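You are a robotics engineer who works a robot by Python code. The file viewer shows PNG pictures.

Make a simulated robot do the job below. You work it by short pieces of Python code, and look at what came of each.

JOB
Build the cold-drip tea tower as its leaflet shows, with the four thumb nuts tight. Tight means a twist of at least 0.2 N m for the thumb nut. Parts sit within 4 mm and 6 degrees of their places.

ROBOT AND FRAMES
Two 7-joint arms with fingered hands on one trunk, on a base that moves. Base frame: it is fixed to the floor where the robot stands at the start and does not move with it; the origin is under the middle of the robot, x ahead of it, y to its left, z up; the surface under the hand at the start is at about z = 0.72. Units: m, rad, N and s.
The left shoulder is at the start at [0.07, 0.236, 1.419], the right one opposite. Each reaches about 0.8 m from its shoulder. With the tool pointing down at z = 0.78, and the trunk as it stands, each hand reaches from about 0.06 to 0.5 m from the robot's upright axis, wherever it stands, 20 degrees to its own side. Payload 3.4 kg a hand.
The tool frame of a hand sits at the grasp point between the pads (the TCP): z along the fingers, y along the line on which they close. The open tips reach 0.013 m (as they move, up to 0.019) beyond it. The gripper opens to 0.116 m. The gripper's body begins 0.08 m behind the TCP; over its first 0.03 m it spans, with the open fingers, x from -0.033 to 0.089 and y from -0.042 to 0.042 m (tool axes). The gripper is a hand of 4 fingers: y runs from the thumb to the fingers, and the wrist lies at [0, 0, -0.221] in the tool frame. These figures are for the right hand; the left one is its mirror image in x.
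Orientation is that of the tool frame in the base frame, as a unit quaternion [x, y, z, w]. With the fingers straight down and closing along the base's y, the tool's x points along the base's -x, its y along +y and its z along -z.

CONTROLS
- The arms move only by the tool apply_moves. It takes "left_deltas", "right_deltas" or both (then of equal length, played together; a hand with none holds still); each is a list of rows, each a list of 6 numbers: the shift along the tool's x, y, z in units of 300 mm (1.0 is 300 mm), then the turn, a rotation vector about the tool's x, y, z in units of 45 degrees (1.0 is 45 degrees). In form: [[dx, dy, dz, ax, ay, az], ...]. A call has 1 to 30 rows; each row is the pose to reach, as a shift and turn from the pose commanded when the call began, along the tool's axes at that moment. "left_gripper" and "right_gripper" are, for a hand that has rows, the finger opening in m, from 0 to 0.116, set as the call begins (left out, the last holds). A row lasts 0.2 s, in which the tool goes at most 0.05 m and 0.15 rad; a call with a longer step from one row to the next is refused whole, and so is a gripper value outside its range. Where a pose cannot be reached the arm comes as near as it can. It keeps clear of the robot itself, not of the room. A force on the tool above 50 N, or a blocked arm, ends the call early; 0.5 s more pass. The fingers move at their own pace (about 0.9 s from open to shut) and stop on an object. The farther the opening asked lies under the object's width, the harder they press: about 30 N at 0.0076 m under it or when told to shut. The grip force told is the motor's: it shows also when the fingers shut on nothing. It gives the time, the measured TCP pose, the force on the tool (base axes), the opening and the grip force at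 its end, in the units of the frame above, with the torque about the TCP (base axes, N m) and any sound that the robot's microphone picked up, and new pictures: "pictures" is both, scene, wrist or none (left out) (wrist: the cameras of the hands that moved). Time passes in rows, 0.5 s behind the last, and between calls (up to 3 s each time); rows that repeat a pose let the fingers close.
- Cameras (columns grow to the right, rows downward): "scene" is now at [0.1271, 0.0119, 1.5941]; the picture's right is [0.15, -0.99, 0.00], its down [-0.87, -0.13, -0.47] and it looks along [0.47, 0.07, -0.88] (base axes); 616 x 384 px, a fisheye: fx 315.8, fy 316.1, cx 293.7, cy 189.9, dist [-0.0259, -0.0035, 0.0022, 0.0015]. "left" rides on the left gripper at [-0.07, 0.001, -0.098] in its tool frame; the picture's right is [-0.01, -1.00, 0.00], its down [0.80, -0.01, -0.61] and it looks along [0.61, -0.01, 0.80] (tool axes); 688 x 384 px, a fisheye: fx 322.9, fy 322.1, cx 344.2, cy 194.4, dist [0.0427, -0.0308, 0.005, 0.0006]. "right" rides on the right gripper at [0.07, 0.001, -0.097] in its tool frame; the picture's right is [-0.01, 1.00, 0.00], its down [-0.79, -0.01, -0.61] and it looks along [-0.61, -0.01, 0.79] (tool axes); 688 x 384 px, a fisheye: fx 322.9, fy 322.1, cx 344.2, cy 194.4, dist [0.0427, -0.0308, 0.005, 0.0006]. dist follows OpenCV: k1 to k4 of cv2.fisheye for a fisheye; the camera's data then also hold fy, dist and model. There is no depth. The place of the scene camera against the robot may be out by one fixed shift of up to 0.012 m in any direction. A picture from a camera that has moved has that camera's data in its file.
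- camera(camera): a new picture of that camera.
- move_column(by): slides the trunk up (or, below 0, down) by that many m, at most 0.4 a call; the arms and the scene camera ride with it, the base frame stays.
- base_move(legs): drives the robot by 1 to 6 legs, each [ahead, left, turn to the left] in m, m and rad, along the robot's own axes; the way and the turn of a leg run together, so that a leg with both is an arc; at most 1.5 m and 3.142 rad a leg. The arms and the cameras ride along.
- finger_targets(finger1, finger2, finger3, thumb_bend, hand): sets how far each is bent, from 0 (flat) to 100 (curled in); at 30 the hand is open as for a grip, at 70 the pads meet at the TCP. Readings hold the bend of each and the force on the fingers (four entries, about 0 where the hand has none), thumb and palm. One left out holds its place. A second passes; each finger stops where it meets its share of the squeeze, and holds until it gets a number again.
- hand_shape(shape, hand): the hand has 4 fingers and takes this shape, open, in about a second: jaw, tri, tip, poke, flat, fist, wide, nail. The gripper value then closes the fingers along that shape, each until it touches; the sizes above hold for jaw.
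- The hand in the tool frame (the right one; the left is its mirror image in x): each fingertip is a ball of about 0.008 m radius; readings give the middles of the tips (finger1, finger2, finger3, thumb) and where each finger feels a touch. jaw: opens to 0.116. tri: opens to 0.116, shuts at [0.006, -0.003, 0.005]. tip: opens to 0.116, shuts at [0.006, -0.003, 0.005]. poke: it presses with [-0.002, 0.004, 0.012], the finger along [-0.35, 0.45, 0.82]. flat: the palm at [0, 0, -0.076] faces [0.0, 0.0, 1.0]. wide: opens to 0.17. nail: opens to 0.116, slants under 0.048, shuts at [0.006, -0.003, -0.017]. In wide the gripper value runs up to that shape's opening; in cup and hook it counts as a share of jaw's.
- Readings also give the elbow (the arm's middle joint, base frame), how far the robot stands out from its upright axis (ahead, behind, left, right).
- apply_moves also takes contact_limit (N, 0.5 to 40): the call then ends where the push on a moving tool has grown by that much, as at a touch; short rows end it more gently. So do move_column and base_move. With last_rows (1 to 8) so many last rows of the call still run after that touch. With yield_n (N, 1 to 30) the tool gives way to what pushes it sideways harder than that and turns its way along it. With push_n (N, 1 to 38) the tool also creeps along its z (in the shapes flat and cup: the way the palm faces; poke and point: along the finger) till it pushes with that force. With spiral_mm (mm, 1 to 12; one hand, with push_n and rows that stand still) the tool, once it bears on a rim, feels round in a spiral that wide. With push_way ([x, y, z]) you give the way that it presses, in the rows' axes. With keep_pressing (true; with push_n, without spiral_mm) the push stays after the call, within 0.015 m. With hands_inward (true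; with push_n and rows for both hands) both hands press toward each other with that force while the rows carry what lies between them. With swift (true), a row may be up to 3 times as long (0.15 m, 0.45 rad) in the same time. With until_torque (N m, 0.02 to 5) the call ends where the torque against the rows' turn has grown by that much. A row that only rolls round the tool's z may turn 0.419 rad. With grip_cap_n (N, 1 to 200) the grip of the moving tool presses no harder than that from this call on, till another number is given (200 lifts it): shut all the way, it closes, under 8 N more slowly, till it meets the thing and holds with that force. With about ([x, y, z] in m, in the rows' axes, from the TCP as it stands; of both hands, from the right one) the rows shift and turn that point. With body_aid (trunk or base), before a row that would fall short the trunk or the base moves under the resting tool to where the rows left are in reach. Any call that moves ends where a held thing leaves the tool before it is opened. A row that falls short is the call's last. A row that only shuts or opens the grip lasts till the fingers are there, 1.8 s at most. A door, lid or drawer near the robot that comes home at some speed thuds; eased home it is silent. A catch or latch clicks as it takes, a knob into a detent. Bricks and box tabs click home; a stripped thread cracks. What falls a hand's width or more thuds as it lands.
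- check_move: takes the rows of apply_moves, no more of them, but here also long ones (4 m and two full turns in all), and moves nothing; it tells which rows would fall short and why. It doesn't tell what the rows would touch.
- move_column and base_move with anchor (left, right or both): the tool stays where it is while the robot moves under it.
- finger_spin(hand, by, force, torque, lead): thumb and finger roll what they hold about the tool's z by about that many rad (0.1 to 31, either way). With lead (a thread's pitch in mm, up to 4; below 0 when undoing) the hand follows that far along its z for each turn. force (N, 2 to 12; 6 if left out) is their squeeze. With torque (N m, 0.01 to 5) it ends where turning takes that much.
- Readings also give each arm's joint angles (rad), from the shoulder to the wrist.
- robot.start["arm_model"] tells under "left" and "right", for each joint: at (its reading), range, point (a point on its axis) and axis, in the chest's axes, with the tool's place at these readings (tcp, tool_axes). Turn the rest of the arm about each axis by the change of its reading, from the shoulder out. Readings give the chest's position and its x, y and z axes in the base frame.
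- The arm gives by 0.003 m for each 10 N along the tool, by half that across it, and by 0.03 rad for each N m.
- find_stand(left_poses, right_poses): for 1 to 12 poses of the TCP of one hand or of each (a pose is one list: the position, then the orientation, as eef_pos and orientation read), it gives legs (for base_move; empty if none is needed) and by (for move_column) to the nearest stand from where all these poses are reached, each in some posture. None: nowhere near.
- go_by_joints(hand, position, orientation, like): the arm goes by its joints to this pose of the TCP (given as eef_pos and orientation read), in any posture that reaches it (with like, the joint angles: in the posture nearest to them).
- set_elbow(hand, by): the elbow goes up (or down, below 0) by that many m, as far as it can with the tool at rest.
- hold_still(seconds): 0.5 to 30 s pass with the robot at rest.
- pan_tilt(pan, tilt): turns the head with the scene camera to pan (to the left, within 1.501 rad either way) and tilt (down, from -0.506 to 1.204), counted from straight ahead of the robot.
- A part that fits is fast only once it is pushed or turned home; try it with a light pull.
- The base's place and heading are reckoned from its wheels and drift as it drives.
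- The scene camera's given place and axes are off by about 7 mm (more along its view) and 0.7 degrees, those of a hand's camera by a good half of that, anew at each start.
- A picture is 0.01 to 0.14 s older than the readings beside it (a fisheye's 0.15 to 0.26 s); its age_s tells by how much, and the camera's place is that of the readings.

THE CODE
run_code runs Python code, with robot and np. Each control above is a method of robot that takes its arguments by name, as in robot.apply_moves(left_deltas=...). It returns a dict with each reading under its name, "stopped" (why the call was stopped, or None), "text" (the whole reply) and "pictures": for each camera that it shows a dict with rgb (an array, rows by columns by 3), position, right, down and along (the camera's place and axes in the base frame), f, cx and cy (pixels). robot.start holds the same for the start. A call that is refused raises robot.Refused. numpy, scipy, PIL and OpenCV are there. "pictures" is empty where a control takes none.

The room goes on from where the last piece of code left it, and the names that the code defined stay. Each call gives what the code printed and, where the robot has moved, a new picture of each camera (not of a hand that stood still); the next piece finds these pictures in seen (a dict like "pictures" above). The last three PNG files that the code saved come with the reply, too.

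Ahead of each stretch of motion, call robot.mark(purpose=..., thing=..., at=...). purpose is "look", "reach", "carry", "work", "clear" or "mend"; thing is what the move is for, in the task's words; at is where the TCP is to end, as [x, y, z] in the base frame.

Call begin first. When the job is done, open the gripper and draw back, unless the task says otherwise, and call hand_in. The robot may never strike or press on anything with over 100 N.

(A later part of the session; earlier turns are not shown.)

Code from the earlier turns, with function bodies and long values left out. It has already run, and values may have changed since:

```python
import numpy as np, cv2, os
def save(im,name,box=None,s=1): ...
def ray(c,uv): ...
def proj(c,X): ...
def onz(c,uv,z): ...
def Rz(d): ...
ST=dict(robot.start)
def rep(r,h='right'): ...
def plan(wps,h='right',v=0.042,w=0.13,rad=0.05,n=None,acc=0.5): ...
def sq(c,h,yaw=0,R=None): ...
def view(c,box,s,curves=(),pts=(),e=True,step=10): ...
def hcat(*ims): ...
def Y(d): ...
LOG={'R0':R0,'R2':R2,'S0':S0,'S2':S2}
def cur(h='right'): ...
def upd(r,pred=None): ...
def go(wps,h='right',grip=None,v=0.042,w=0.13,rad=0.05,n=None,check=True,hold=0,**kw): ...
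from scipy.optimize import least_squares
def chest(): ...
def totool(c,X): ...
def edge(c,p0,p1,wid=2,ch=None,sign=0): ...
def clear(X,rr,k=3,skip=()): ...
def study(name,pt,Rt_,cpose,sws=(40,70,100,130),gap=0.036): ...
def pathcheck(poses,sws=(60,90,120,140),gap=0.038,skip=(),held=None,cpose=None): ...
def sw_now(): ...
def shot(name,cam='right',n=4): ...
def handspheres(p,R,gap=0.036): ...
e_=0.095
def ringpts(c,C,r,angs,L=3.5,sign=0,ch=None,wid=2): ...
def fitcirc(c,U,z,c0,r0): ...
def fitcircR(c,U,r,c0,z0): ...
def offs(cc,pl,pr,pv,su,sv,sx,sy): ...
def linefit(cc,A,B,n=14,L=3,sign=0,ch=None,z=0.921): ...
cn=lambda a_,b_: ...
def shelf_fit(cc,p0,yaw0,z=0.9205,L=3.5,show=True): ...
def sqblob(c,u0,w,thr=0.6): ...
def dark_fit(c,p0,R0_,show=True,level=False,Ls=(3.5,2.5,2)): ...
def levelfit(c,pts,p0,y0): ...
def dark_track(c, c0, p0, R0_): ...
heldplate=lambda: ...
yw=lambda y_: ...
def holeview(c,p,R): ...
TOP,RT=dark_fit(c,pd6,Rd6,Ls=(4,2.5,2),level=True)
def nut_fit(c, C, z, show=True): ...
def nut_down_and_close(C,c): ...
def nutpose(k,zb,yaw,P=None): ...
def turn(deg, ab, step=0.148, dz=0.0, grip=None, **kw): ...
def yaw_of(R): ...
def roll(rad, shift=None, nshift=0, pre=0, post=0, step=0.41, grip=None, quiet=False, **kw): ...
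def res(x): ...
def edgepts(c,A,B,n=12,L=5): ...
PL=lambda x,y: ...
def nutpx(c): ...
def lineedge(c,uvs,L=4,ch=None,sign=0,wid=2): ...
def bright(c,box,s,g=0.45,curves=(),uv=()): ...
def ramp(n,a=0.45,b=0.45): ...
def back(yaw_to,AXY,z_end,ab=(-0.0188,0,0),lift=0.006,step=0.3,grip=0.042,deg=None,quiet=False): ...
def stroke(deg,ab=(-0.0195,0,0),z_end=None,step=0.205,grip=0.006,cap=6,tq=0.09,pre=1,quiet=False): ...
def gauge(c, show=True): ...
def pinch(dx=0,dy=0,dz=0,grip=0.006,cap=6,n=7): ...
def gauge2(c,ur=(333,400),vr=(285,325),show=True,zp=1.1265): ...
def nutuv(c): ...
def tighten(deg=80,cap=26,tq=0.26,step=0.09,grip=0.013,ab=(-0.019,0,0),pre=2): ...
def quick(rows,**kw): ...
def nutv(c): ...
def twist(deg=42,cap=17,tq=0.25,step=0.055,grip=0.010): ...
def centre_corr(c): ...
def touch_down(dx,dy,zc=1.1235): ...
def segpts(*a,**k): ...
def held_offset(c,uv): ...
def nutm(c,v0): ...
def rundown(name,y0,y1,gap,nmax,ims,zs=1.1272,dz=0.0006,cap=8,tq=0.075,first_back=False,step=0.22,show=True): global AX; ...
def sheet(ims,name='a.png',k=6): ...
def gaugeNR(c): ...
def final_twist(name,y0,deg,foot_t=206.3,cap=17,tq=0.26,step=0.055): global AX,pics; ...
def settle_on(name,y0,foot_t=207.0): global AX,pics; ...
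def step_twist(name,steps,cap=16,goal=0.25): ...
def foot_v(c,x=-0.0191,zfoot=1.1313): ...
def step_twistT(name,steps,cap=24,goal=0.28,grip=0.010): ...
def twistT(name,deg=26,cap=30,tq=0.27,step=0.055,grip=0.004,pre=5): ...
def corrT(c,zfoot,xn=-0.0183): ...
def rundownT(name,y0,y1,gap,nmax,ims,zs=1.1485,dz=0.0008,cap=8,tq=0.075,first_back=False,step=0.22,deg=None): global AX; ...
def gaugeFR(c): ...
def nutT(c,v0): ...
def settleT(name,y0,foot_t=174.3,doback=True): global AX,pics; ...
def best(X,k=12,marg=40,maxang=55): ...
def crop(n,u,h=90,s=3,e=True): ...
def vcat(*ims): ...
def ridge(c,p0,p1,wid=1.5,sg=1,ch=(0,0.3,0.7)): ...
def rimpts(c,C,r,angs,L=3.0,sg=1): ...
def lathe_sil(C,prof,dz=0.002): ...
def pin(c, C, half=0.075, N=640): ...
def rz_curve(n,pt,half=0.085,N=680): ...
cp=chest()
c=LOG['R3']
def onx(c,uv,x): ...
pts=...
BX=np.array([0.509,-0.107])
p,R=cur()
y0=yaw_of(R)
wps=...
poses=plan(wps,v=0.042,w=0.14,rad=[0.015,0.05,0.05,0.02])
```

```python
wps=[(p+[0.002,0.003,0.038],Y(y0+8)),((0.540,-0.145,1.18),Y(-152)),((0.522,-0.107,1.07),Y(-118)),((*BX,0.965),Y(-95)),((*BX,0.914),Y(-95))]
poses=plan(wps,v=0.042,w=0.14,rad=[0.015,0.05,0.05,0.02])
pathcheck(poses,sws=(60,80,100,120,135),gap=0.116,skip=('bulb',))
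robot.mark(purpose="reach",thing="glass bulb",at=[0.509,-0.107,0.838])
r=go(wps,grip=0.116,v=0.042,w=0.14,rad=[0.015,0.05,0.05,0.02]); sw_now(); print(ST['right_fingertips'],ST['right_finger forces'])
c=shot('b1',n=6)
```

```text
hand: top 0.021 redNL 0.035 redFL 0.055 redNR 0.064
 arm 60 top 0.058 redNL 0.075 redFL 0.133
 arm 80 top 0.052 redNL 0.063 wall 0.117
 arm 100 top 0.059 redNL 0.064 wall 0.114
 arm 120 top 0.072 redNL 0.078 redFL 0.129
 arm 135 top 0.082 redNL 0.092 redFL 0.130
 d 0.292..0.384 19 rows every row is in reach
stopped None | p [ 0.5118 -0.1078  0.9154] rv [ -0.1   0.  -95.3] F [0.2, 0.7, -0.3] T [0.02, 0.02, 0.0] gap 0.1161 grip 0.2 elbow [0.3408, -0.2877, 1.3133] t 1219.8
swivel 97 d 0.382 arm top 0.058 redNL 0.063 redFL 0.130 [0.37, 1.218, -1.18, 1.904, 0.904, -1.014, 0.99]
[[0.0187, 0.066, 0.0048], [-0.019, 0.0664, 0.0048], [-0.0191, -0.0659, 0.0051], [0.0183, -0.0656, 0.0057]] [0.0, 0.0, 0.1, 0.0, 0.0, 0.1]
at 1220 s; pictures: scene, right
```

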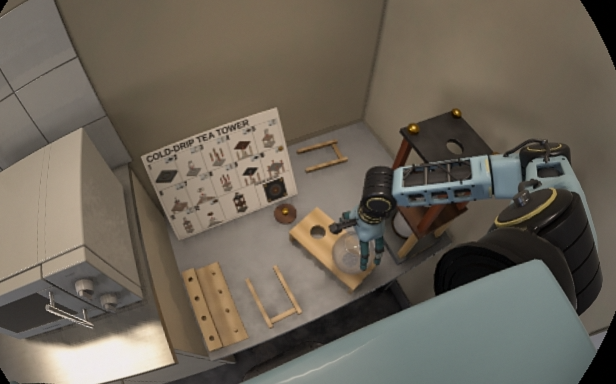

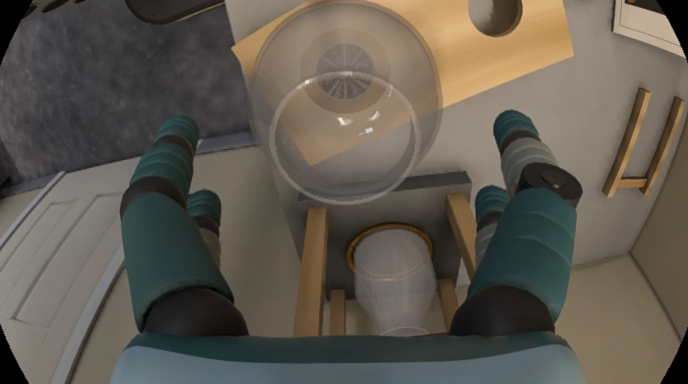

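```python
c=LOG['b1']
C=onz(c,[(345,132)],0.894)[0]; r_=0.031
for L in (8,4,2.5):
    U=rimpts(c,C,r_,np.arange(0,360,8),L); s,e=fitcirc(c,U,0.894,C[:2],r_); C=np.r_[s[:2],0.894]; r_=s[2]
print('rim',s.round(4),e, fitcircR(c,U,0.031,C[:2],0.894))
C2=onz(c,[(345,71)],0.779)[0]; r2=0.0215
for L in (5,3):
    U2=ringpts(c,C2,r2,np.arange(0,360,12),L,sign=1,ch=(1,0,-0.5)); s2,e2=fitcirc(c,U2,0.779,C2[:2],r2); C2=np.r_[s2[:2],0.779]; r2=s2[2]
print('disc',s2.round(4),e2)
save(bright(c,(235,0,455,215),5,g=0.9,uv=np.vstack([U,U2])),'a.png')
print(c['tcp'],totool(c,C),totool(c,C2))
```

```text
rim [ 0.5119 -0.1024  0.0311] 0.00017531366790870737 (array([ 0.5119, -0.1022,  0.8944]), np.float64(0.00017434054564852836))
disc [ 0.5121 -0.1036  0.0215] 0.0001422257624682649
[ 0.5118 -0.1078  0.9154] [[ 0.0054 -0.0004  0.0214]] [[0.0042 0.0001 0.1364]]
at 1220 s; pictures: a.png
```

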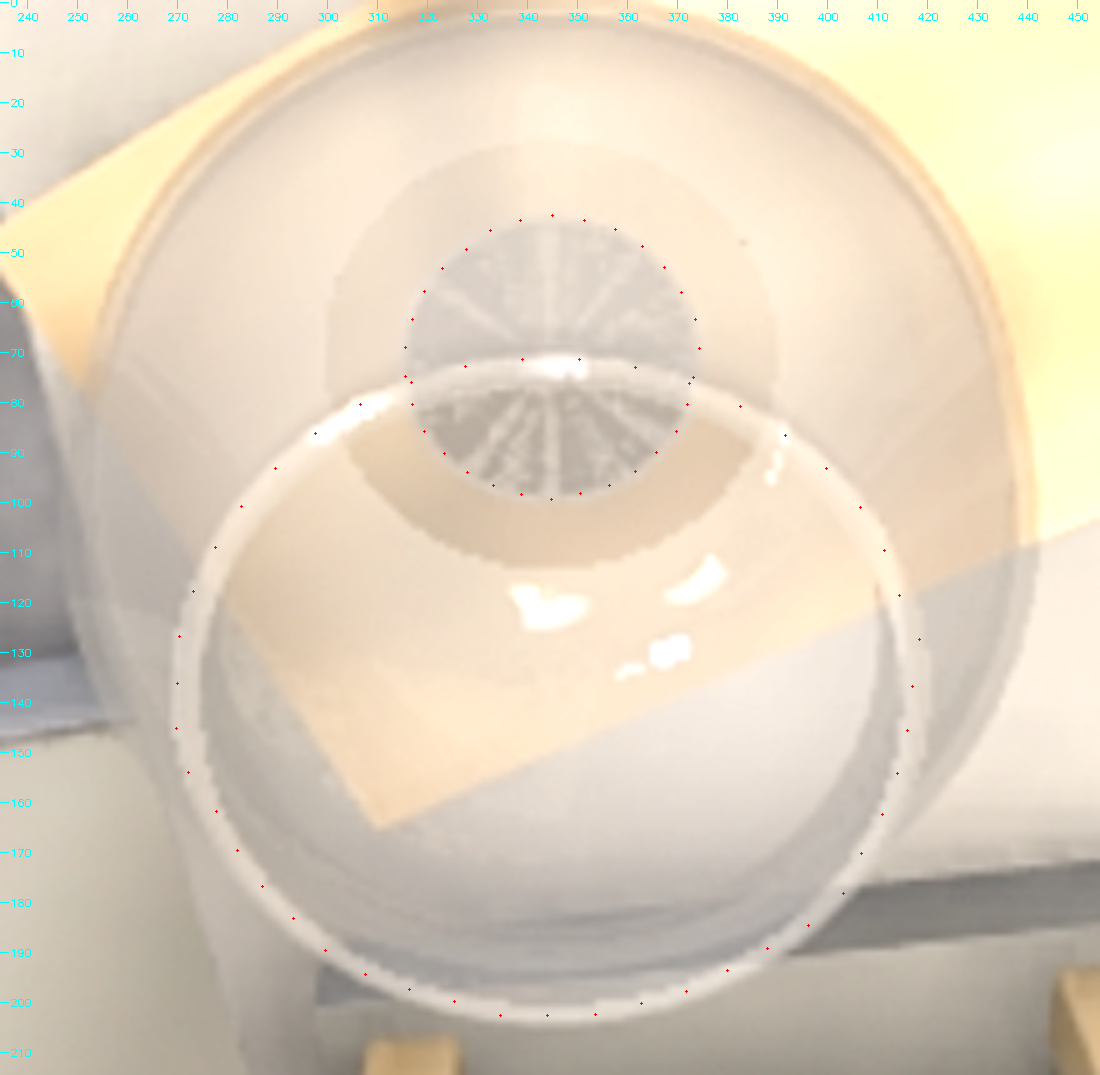

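```python
p,R=cur(); BX=(p+R@np.array([0.0043,-0.0002,0]))[:2]; Rg=Y(yaw_of(R))
r=go([((*BX,0.893),Rg),((*BX,0.839),Rg)],v=0.02,rad=0.008); sw_now(); print(ST['right_finger forces'],ST['right_touch'])
c=shot('b2',n=6)
C=np.r_[BX,0.893]; r_=0.031
U=rimpts(c,C,r_,np.arange(0,360,8),7); s,e=fitcircR(c,U,0.031,C[:2],0.893); print('rim',s.round(4),e,totool(c,s))
C2=np.r_[BX,0.779]
for L in (6,3):
    U2=ringpts(c,C2,0.0215,np.arange(0,360,12),L,sign=1,ch=(1,0,-0.5)); s2,e2=fitcircR(c,U2,0.0215,C2[:2],C2[2]); C2=s2
print('disc',s2.round(4),e2,totool(c,s2))
save(bright(c,(100,0,600,384),2.6,g=0.9,uv=np.vstack([U,U2])),'a.png')
```

```text
stopped None | p [ 0.5118 -0.1037  0.8388] rv [  0.2  -0.  -95.3] F [1.3, 0.9, 0.7] T [-0.04, 0.0, -0.01] gap 0.1161 grip 0.0 elbow [0.3443, -0.2554, 1.2661] t 1221.4
swivel 95 d 0.442 arm top 0.028 redNL 0.043 bulb 0.126 [0.323, 1.016, -1.216, 1.611, 0.831, -0.89, 0.934]
[0.0, 0.0, 0.1, 0.0, 0.0, 0.0] [None, [-0.0187, 0.013, 0.0034], [-0.0176, -0.0134, 0.0046], None]
rim [ 0.5118 -0.1019  0.8943] 0.0011540778865088384 [[ 0.0019 -0.0001 -0.0555]]
disc [ 0.5105 -0.1035  0.7748] 0.00026067255800878153 [[-0.     -0.0015  0.064 ]]
at 1221 s; pictures: scene, right, a.png
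```

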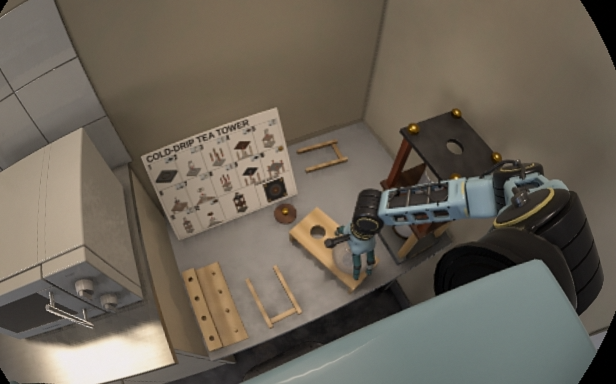

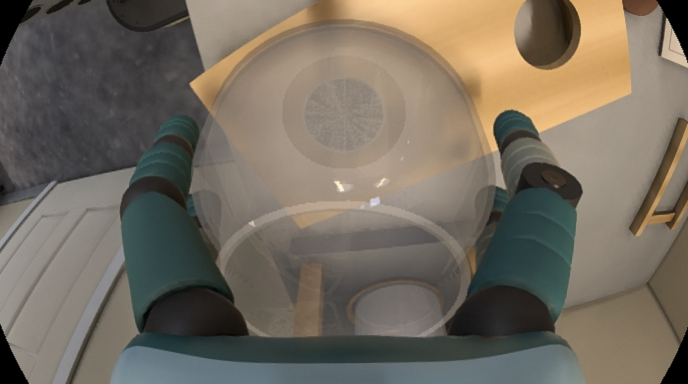

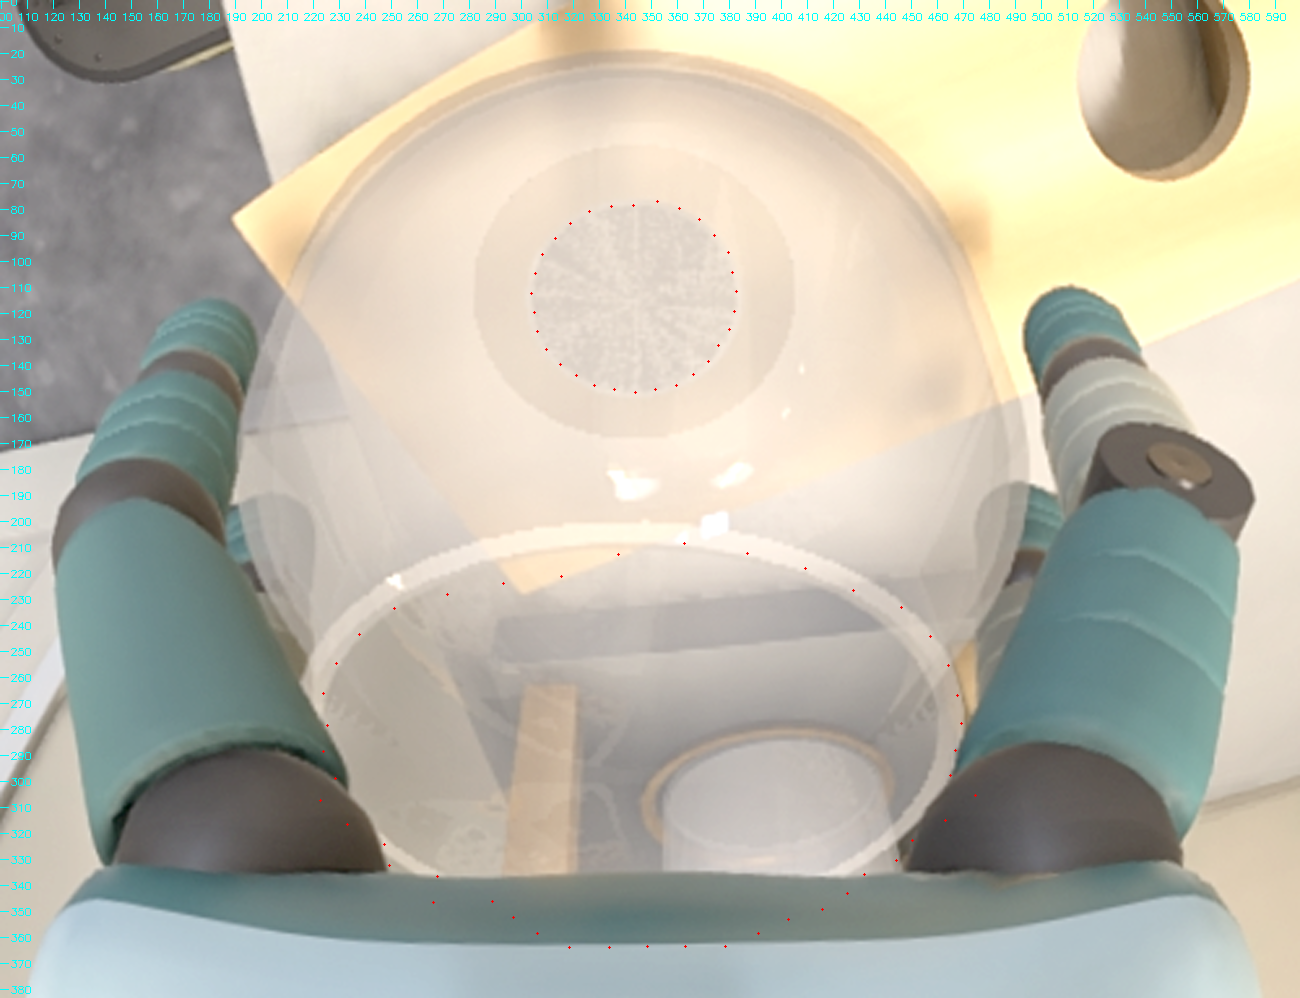

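```python
U0=np.array([(343,204),(221,275),(467,275),(250,224),(435,222),(255,332),(437,329)],float)
s,e=fitcircR(c,U0,0.031,BX,0.89); print(s,e,totool(c,s))
def rimfit(c,C,R0=0.031,L=4):
    for it in range(2):
        U=rimpts(c,C,R0,np.arange(0,360,6),L if it==0 else 3.5); U=U[(U[:,1]<290)]
        s,e=fitcircR(c,U,R0,C[:2],C[2]); C=s
    return s,e,U
s,e,U=rimfit(c,s); print(s,e,totool(c,s))
# joint fit of rim in b1,b2: radius free
def joint(names,Us,x0):
    f=lambda p:np.concatenate([np.linalg.norm(onz(LOG[n],u,p[2])[:,:2]-p[:2],axis=1)-p[3] for n,u in zip(names,Us)])
    s=least_squares(f,x0,loss='soft_l1',f_scale=0.0003); return s.x,np.median(abs(s.fun))
c1=LOG['b1']; U1=rimpts(c1,(0.5119,-0.1024,0.894),0.031,np.arange(0,360,8),2.5)
print(joint(['b1','b2'],[U1,U],[0.512,-0.103,0.89,0.031]))
D1=ringpts(c1,(0.5121,-0.1036,0.779),0.0215,np.arange(0,360,12),3,sign=1,ch=(1,0,-0.5))
print(joint(['b1','b2'],[D1,U2],[0.512,-0.103,0.779,0.0215]))
save(bright(c,(100,0,600,384),2.6,g=0.9,uv=np.vstack([U,U2])),'a.png')
```

```text
[ 0.5109 -0.1013  0.8921] 0.0004907594645241903 [[ 0.0025 -0.0011 -0.0534]]
[ 0.5105 -0.1009  0.8919] 6.146788770109227e-05 [[ 0.0028 -0.0015 -0.0532]]
(array([ 0.5112, -0.106 ,  0.8874,  0.0328]), np.float64(0.00026080130883468153))
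(array([ 0.5116, -0.1069,  0.7672,  0.0226]), np.float64(0.00022992412943900233))
at 1221 s; pictures: a.png
```

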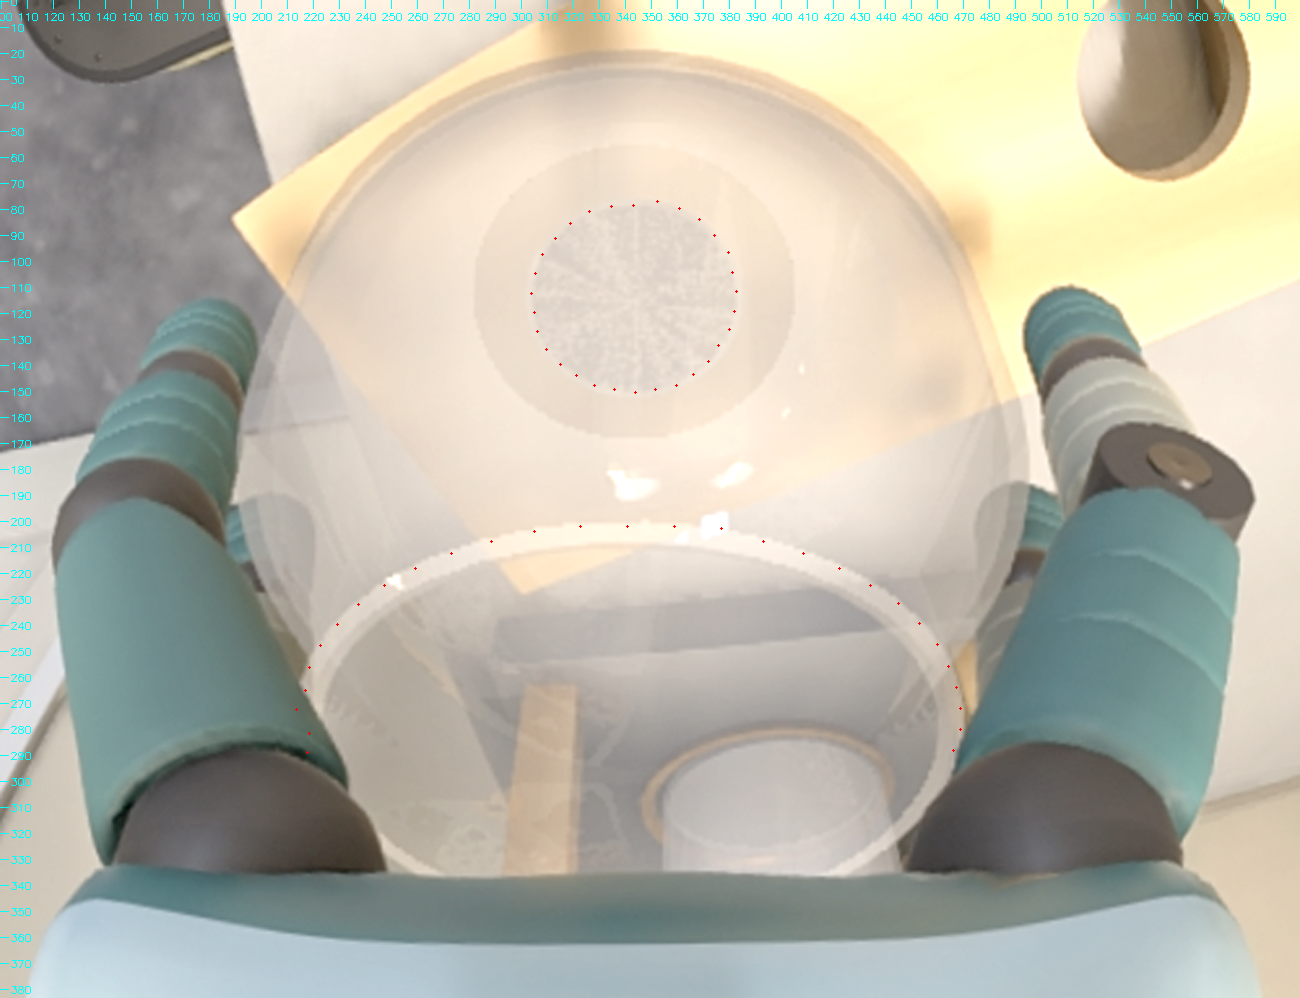

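```python
rows=[[0,float(-0.0013/0.3),float(0.004/0.3),0,0,0]]*5
r=upd(robot.apply_moves(right_deltas=rows,right_gripper=0.088,grip_cap_n=12)); rep(r)
print(ST['right_finger forces'],r.get('right_touch'),ST['right_fingertips'],r.get('right_mean force'),r.get('sound'))
c=shot('b3',n=6)
```

```text
stopped None | p [ 0.5116 -0.1039  0.8378] rv [  0.4  -0.1 -95.4] F [0.3, -1.2, 8.0] T [0.01, 0.07, -0.03] gap 0.1064 grip 12.0 elbow [0.3463, -0.256, 1.2656] t 1222.5
[10.7, 10.2, 10.4, 0.0, 9.9, 0.0] [[0.0174, 0.0534, 0.0066], [-0.0178, 0.0538, 0.0064], [-0.0185, -0.0553, 0.0073], [0.017, -0.053, 0.0071]] [[0.0199, 0.0596, 0.0047], [-0.0184, 0.0585, 0.0063], [-0.019, -0.0591, 0.0065], [0.0196, -0.0576, 0.0062]] [0.6, -0.65, 4.72] None
at 1223 s; pictures: scene, right
```

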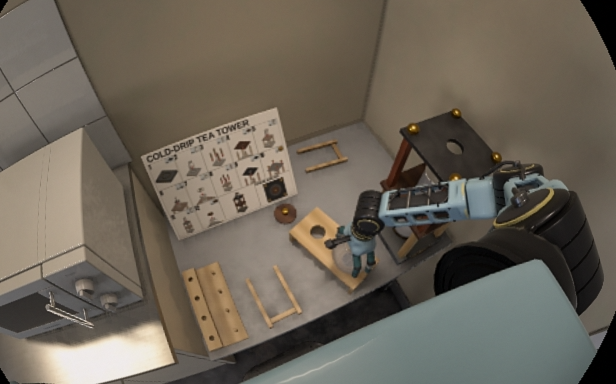

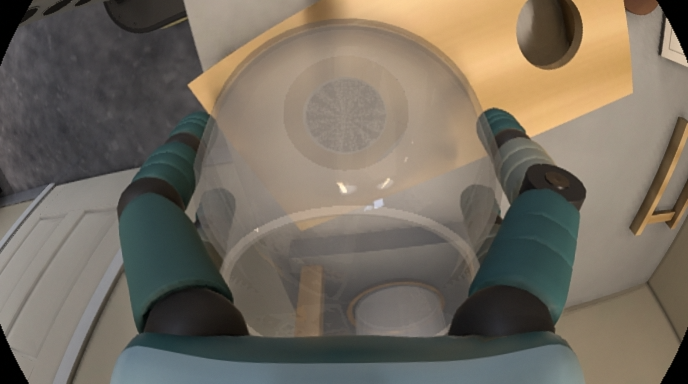

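```python
robot.mark(purpose="carry",thing="glass bulb",at=[0.540,-0.338,1.19])
p,R=cur()
r=go([(p+[0,0,0.02],R),(p+[0,0,0.125],R)],v=0.02,rad=0.005,hold=1); sw_now()
print(ST['right_finger forces'],r.get('right_touch'),ST['right_fingertips'],r.get('right_mean force'),r.get('sound'))
c=shot('b4',n=6); cs=shot('b4s','scene',8)
u=proj(cs,cur()[0]-[0,0,0.03])[0]
save(hcat(view(cs,(u[0]-50,u[1]-50,u[0]+50,u[1]+50),6),bright(c,(180,0,510,340),1.8,g=0.8)),'a.png')
```

```text
stopped None | p [ 0.5105 -0.1016  0.9583] rv [  0.5  -0.1 -95.3] F [0.9, -0.4, -3.0] T [-0.03, 0.01, 0.0] gap 0.1065 grip 12.1 elbow [0.3347, -0.2971, 1.3375] t 1225.8
swivel 96 d 0.349 arm top 0.086 redNL 0.087 wall 0.133 [0.367, 1.306, -1.11, 2.054, 0.944, -1.087, 1.023]
[10.8, 10.2, 10.9, 0.1, 9.9, 0.0] [[0.0172, 0.0531, 0.0067], [-0.0169, 0.0531, 0.0062], [-0.018, -0.0529, 0.0067], [0.0166, -0.053, 0.0063]] [[0.0199, 0.0596, 0.0047], [-0.0184, 0.0585, 0.0063], [-0.019, -0.0591, 0.0065], [0.0196, -0.0576, 0.0062]] None None
at 1226 s; pictures: scene, right, a.png
```

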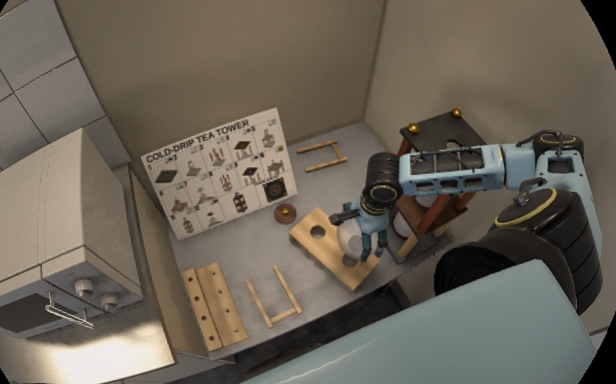

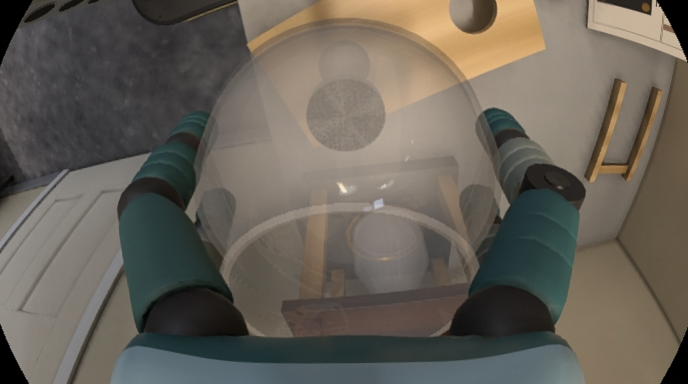

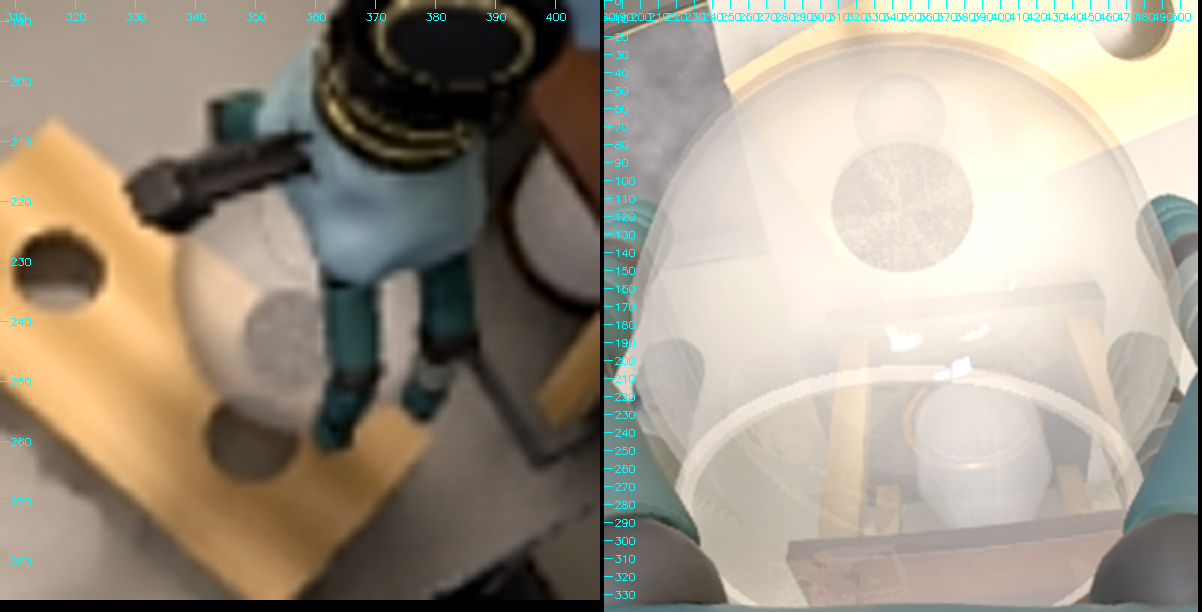

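```python
c=shot('b4b',n=16)
def stretch(c,box,s):
    im=c['rgb'][box[1]:box[3],box[0]:box[2]].astype(float); lo,hi=np.percentile(im,(1,99)); im=np.clip((im-lo)/(hi-lo),0,1)*255
    return cv2.resize(im.astype(np.uint8),None,fx=s,fy=s,interpolation=cv2.INTER_CUBIC)
save(hcat(stretch(c,(275,25,415,175),5),stretch(LOG['b3'],(275,25,415,175),5)),'a.png')
# leaflet step 11 from the closest stored views
c3=LOG['R3']; save(hcat(cv2.resize(c3['rgb'][200:275,380:450],None,fx=9,fy=9,interpolation=cv2.INTER_CUBIC)[::-1,::-1],cv2.resize(c3['rgb'][135:235,250:400],None,fx=6,fy=6,interpolation=cv2.INTER_CUBIC)[::-1,::-1]),'b.png')
save(cv2.resize(LOG['R4']['rgb'],None,fx=2,fy=2,interpolation=cv2.INTER_CUBIC),'c.png')
```

```text
at 1226 s; pictures: a.png, b.png, c.png
```

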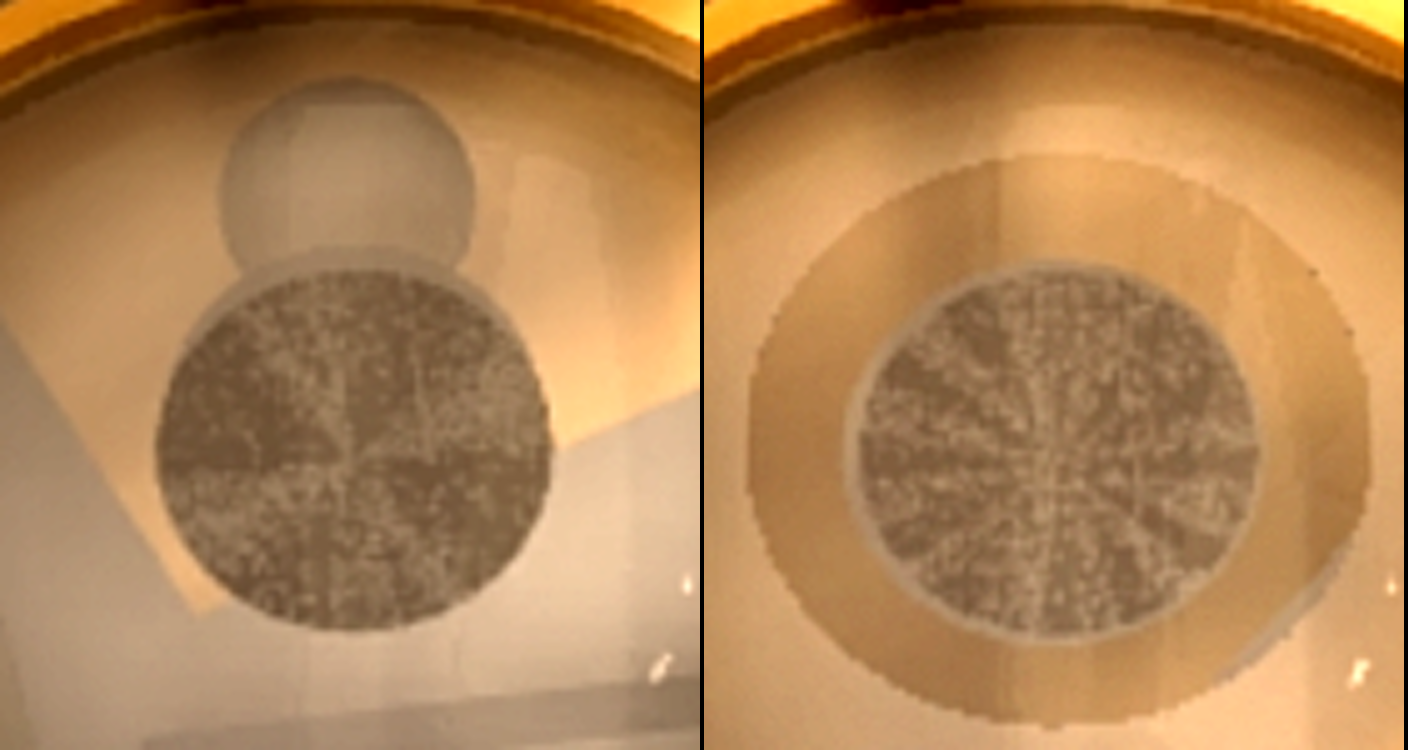

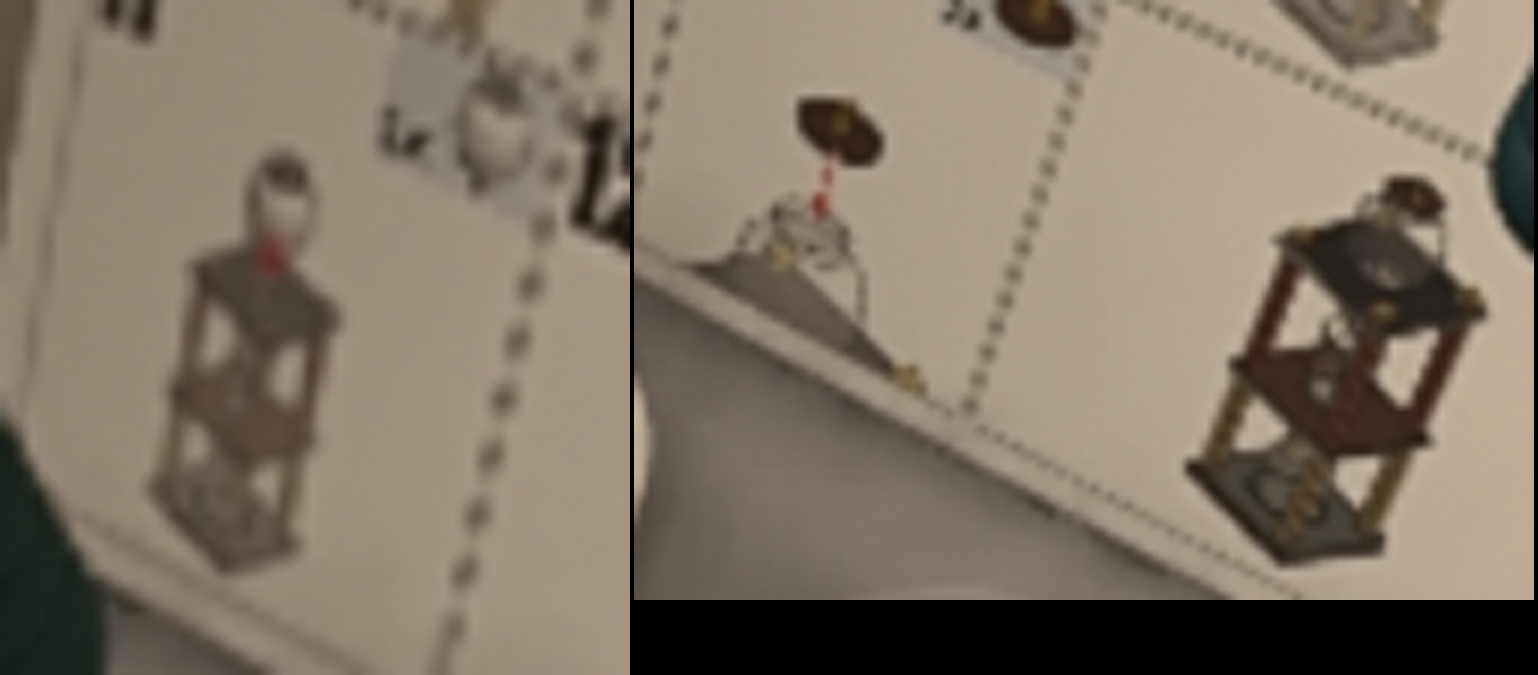

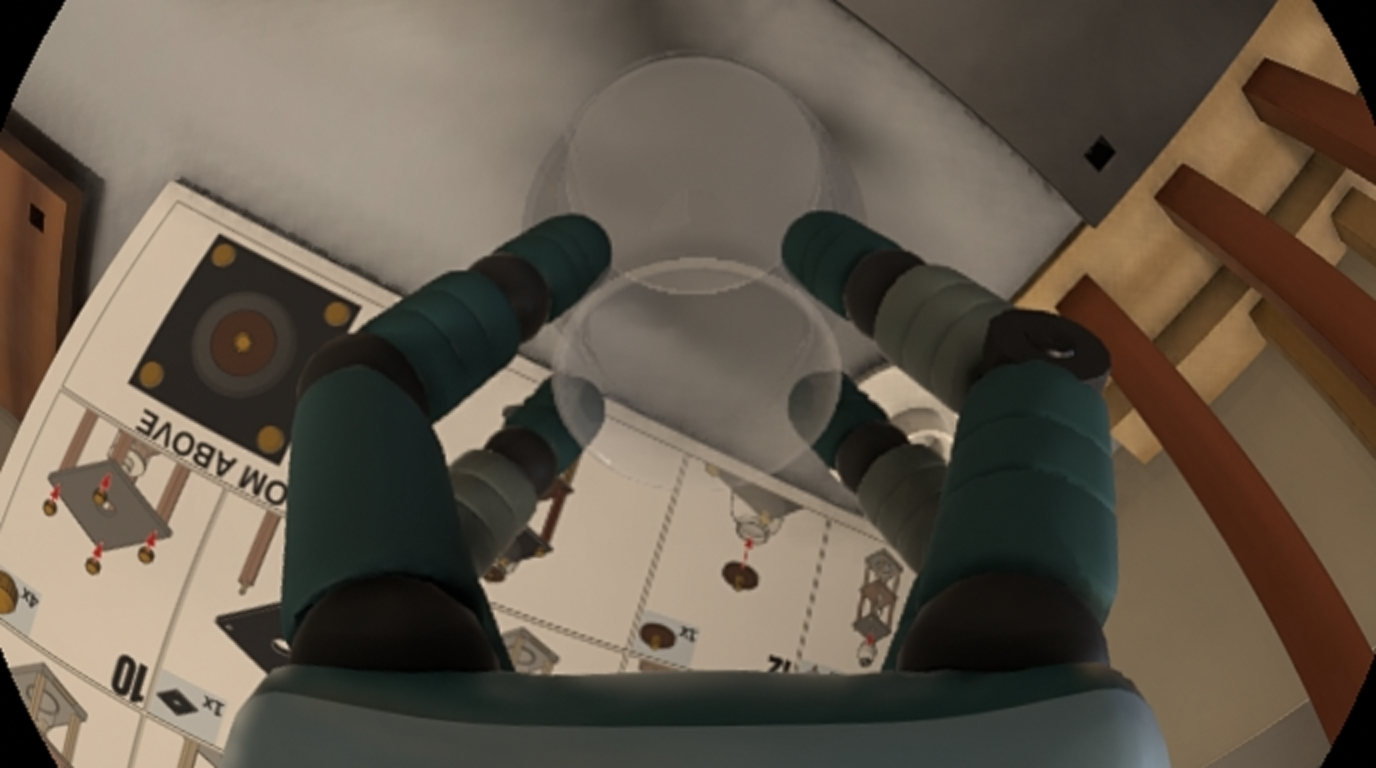

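```python
p,R=cur()
HB=(np.array([[0,0,0.012],[0,0,0.07],[0,0,0.09],[0,0,0.11]]),np.array([0.056,0.024,0.015,0.012]))
Rb=R.copy()
c=LOG['b4b']; D=np.r_[p[:2],p[2]-0.063]
for L in (5,3):
    U2=ringpts(c,D,0.0215,np.arange(0,360,8),L,sign=1,ch=(1,0.3,0)); s2,e2=fitcircR(c,U2,0.0215,D[:2],D[2]); D=s2
print('disc tool',totool(c,s2),e2)
s,e,U=rimfit(c,c['tcp']+c['Rt']@np.array([0.002,-0.0005,-0.054])); print('rim tool',totool(c,s),e)
Rb=Y(-95)
wps=[((0.548,-0.103,1.10),Rb),((0.552,-0.125,1.272),Rb),((0.540,-0.338,1.278),Rb),((0.540,-0.338,1.262),Rb)]
poses=plan(wps,v=0.036,w=0.14,rad=[0.05,0.06,0.012])
pathcheck(poses,sws=(70,85,100,120),gap=0.106,skip=('bulb','rack'),held=HB)
for q in poses: print(q[0].round(3),clear(q[0]+HB[0]@q[1].T,HB[1],2,('bulb','rack')))
```

```text
disc tool [[-0.0004  0.0001  0.0646]] 4.4484814388300736e-05
rim tool [[ 0.0025 -0.0004 -0.0537]] 0.0002678396286506443
hand: top 0.081 wall 0.082 redNL 0.099 redFL 0.111
held: top 0.013 redFL 0.059 redNL 0.071 wall 0.086
 arm 70 top 0.078 redNL 0.086 wall 0.102
 arm 85 top 0.085 redNL 0.088 wall 0.102
 arm 100 top 0.097 redNL 0.097 wall 0.102
 arm 120 wall 0.102 top 0.109 redNL 0.114
 d 0.299..0.411 17 rows every row is in reach
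[ 0.514 -0.102  0.972] shelf 0.090 redNL 0.103
[ 0.521 -0.102  0.999] shelf 0.099 redNL 0.105
[ 0.53  -0.102  1.033] redNL 0.107 redFL 0.110
[ 0.539 -0.103  1.067] top 0.096 redFL 0.106
[ 0.545 -0.105  1.101] top 0.085 redFL 0.102
[ 0.549 -0.108  1.136] top 0.079 redFL 0.098
[ 0.55  -0.112  1.171] top 0.079 redFL 0.099
[ 0.55  -0.117  1.206] top 0.087 redFL 0.107
[ 0.551 -0.125  1.24 ] top 0.099 redFL 0.114
[ 0.55  -0.148  1.265] top 0.087 redFL 0.110
[ 0.549 -0.182  1.274] top 0.059 redFL 0.089
[ 0.547 -0.217  1.275] top 0.034 redFL 0.068
[ 0.545 -0.252  1.276] top 0.027 redFL 0.059
[ 0.543 -0.287  1.277] top 0.028 redFL 0.065
[ 0.541 -0.319  1.277] top 0.028 redFL 0.081
[ 0.54  -0.338  1.272] top 0.023 wall 0.086
[ 0.54  -0.338  1.262] top 0.013 wall 0.086
at 1226 s; pictures: scene
```

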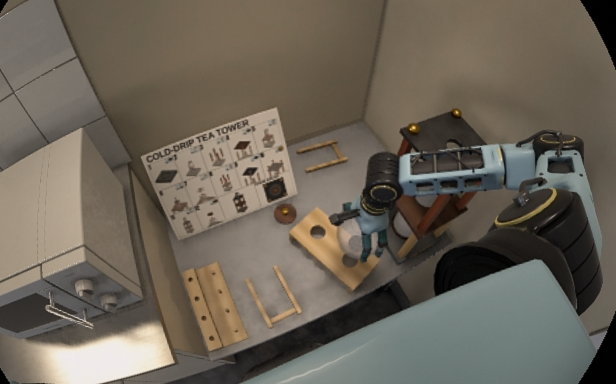

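```python
r=go(wps,v=0.036,w=0.14,rad=[0.05,0.06,0.012]); sw_now()
print(ST['right_finger forces'],r.get('right_touch'),r.get('sound'))
c=shot('b5',n=12); cs=shot('b5s','scene',8)
u=proj(cs,cur()[0]-[0,0,0.06])[0]
save(hcat(view(cs,(u[0]-70,u[1]-70,u[0]+70,u[1]+70),5),stretch(c,(275,0,415,165),4.5)),'a.png')
```

```text
stopped None | p [ 0.5408 -0.3376  1.2629] rv [ -0.1   0.1 -94.9] F [0.2, 1.0, -3.3] T [-0.05, -0.01, 0.0] gap 0.1064 grip 12.0 elbow [0.2377, -0.3126, 1.484] t 1230.6
swivel 100 d 0.407 arm wall 0.102 redNL 0.307 redNR 0.311 [0.892, 1.944, -0.894, 1.785, 1.801, -1.557, 0.101]
[11.2, 10.0, 10.8, 0.0, 10.4, 0.0] [[0.0187, 0.0525, 0.0064], [-0.0168, 0.0529, 0.0067], [-0.0167, -0.0532, 0.0068], [0.0175, -0.0532, 0.0068]] None
at 1231 s; pictures: scene, right, a.png
```

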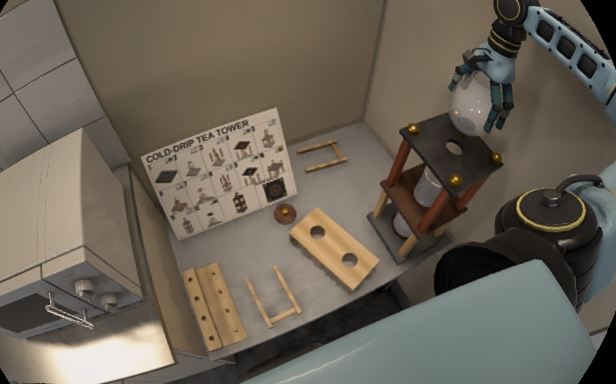

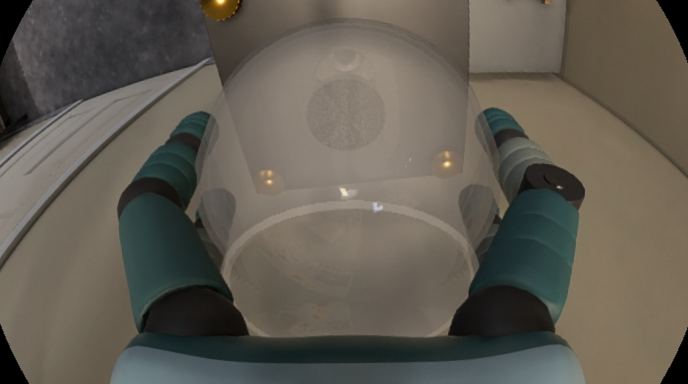

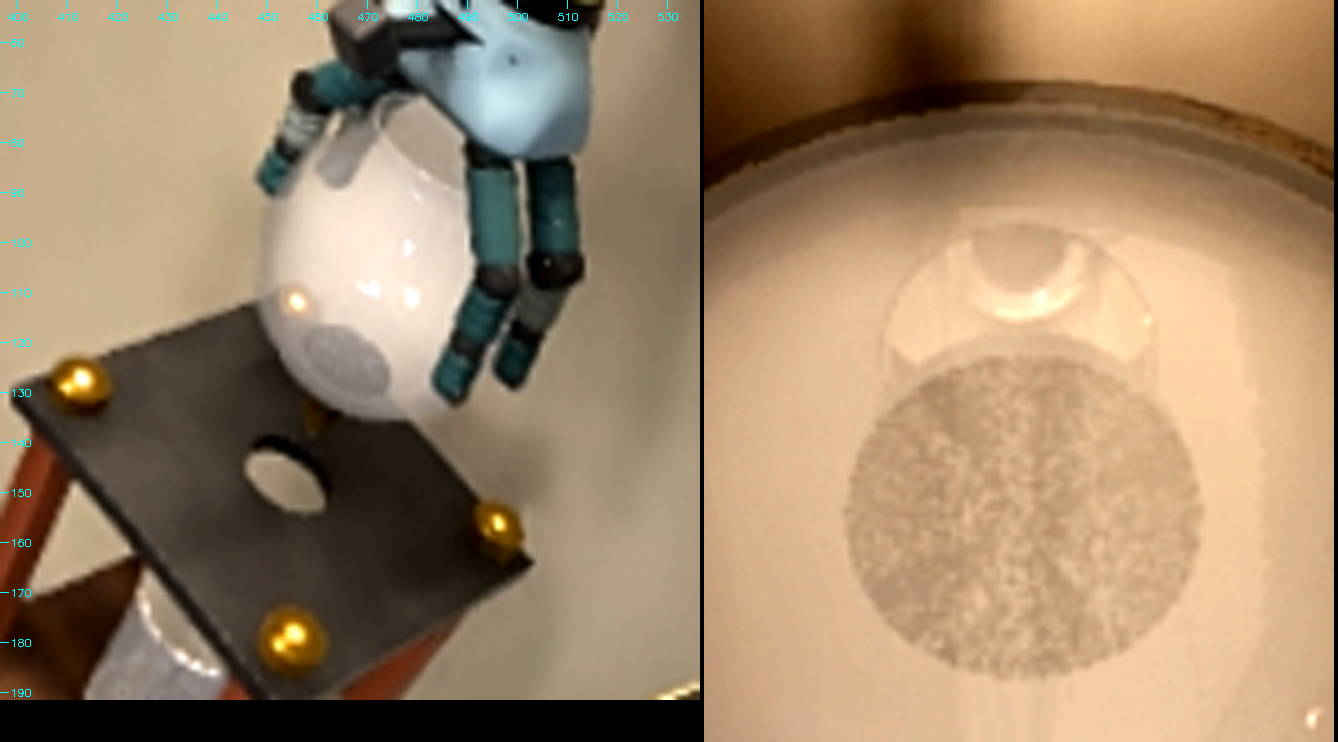

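```python
print(e_, TOP)
def plate_fit(c,T0,yaw0,segs,L=3,e=None):
    e=e or e_; T0=np.array(T0,float); x=np.r_[T0,np.radians(yaw0)]
    for it,LL in enumerate((L+2,L)):
        Rr=Rz(np.degrees(x[3])); obs=[]
        for (nx,ny),ts,sg in segs:
            nrm=np.array([nx,ny,0.]); tg=np.array([-ny,nx,0.])
            for t in ts:
                X=x[:3]+Rr@(nrm*e+tg*t); u=proj(c,X)[0]; u1=proj(c,X+Rr@tg*0.002)[0]; u2=proj(c,X+Rr@nrm*0.002)[0]
                d=(u1-u)/np.linalg.norm(u1-u); n=np.array([-d[1],d[0]]); n*=np.sign(n@(u2-u))
                if 5<u[0]<683 and 5<u[1]<379: obs.append((nrm,edge(c,u-LL*n,u+LL*n,3,None,sg)))
        f=lambda q:np.array([(onz(c,[u],q[2])[0]-q[:3])@(Rz(np.degrees(q[3]))@nrm)-e for nrm,u in obs])
        s=least_squares(f,x,loss='soft_l1',f_scale=0.0002); x=s.x
    return x,np.median(abs(s.fun)),np.array([u for _,u in obs])
c=LOG['b5']
segs=[((1,0),np.linspace(-0.055,0.05,12),0),((-1,0),np.linspace(-0.05,0.055,12),0),((0,-1),np.linspace(-0.05,0.05,12),0)]
x,e,UE=plate_fit(c,TOP,1.44,segs); print(x,np.degrees(x[3]),e,totool(c,x[:3]))
UH=ringpts(c,x[:3],0.0226,np.arange(10,171,8),2.5,sign=0)
s,eh=fitcirc(c,UH,x[2],x[:2],0.0226); print('hole',s,eh,totool(c,np.r_[s[:2],x[2]]))
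D=c['tcp']+c['Rt']@np.array([-0.0004,0,0.0646])
U2=ringpts(c,D,0.0215,np.arange(0,360,8),3,sign=1,ch=(1,0.3,0)); s2,e2=fitcircR(c,U2,0.0215,D[:2],D[2]); print('disc',s2,totool(c,s2),e2)
c2=dict(c); im=c['rgb'].astype(float); c2['rgb']=np.clip((im-70)*2.6,0,255).astype(np.uint8)
im=view(c2,(190,0,500,215),4.3,[sq(x[:3],e_,R=Rz(np.degrees(x[3])))],e=False)
for u in np.vstack([UE,UH,U2]): cv2.circle(im,tuple(int(round(a)) for a in (np.array(u)-np.array((190,0))+0.5)*4.3-0.5),1,(255,0,0),-1)
save(im,'a.png')
```

```text
0.095 [ 0.5398 -0.3384  1.1265]
[ 0.5398 -0.3393  1.1254  0.0367] 2.1039756528369735 9.040375608142248e-05 [[-0.0016 -0.0005  0.1374]]
hole [ 0.5404 -0.3391  0.0227] 0.00023129167773286788 [[-0.0014  0.0001  0.1374]]
disc [ 0.5409 -0.3379  1.1982] [[-0.0002  0.0003  0.0647]] 0.0001083975972912439
at 1231 s; pictures: a.png
```

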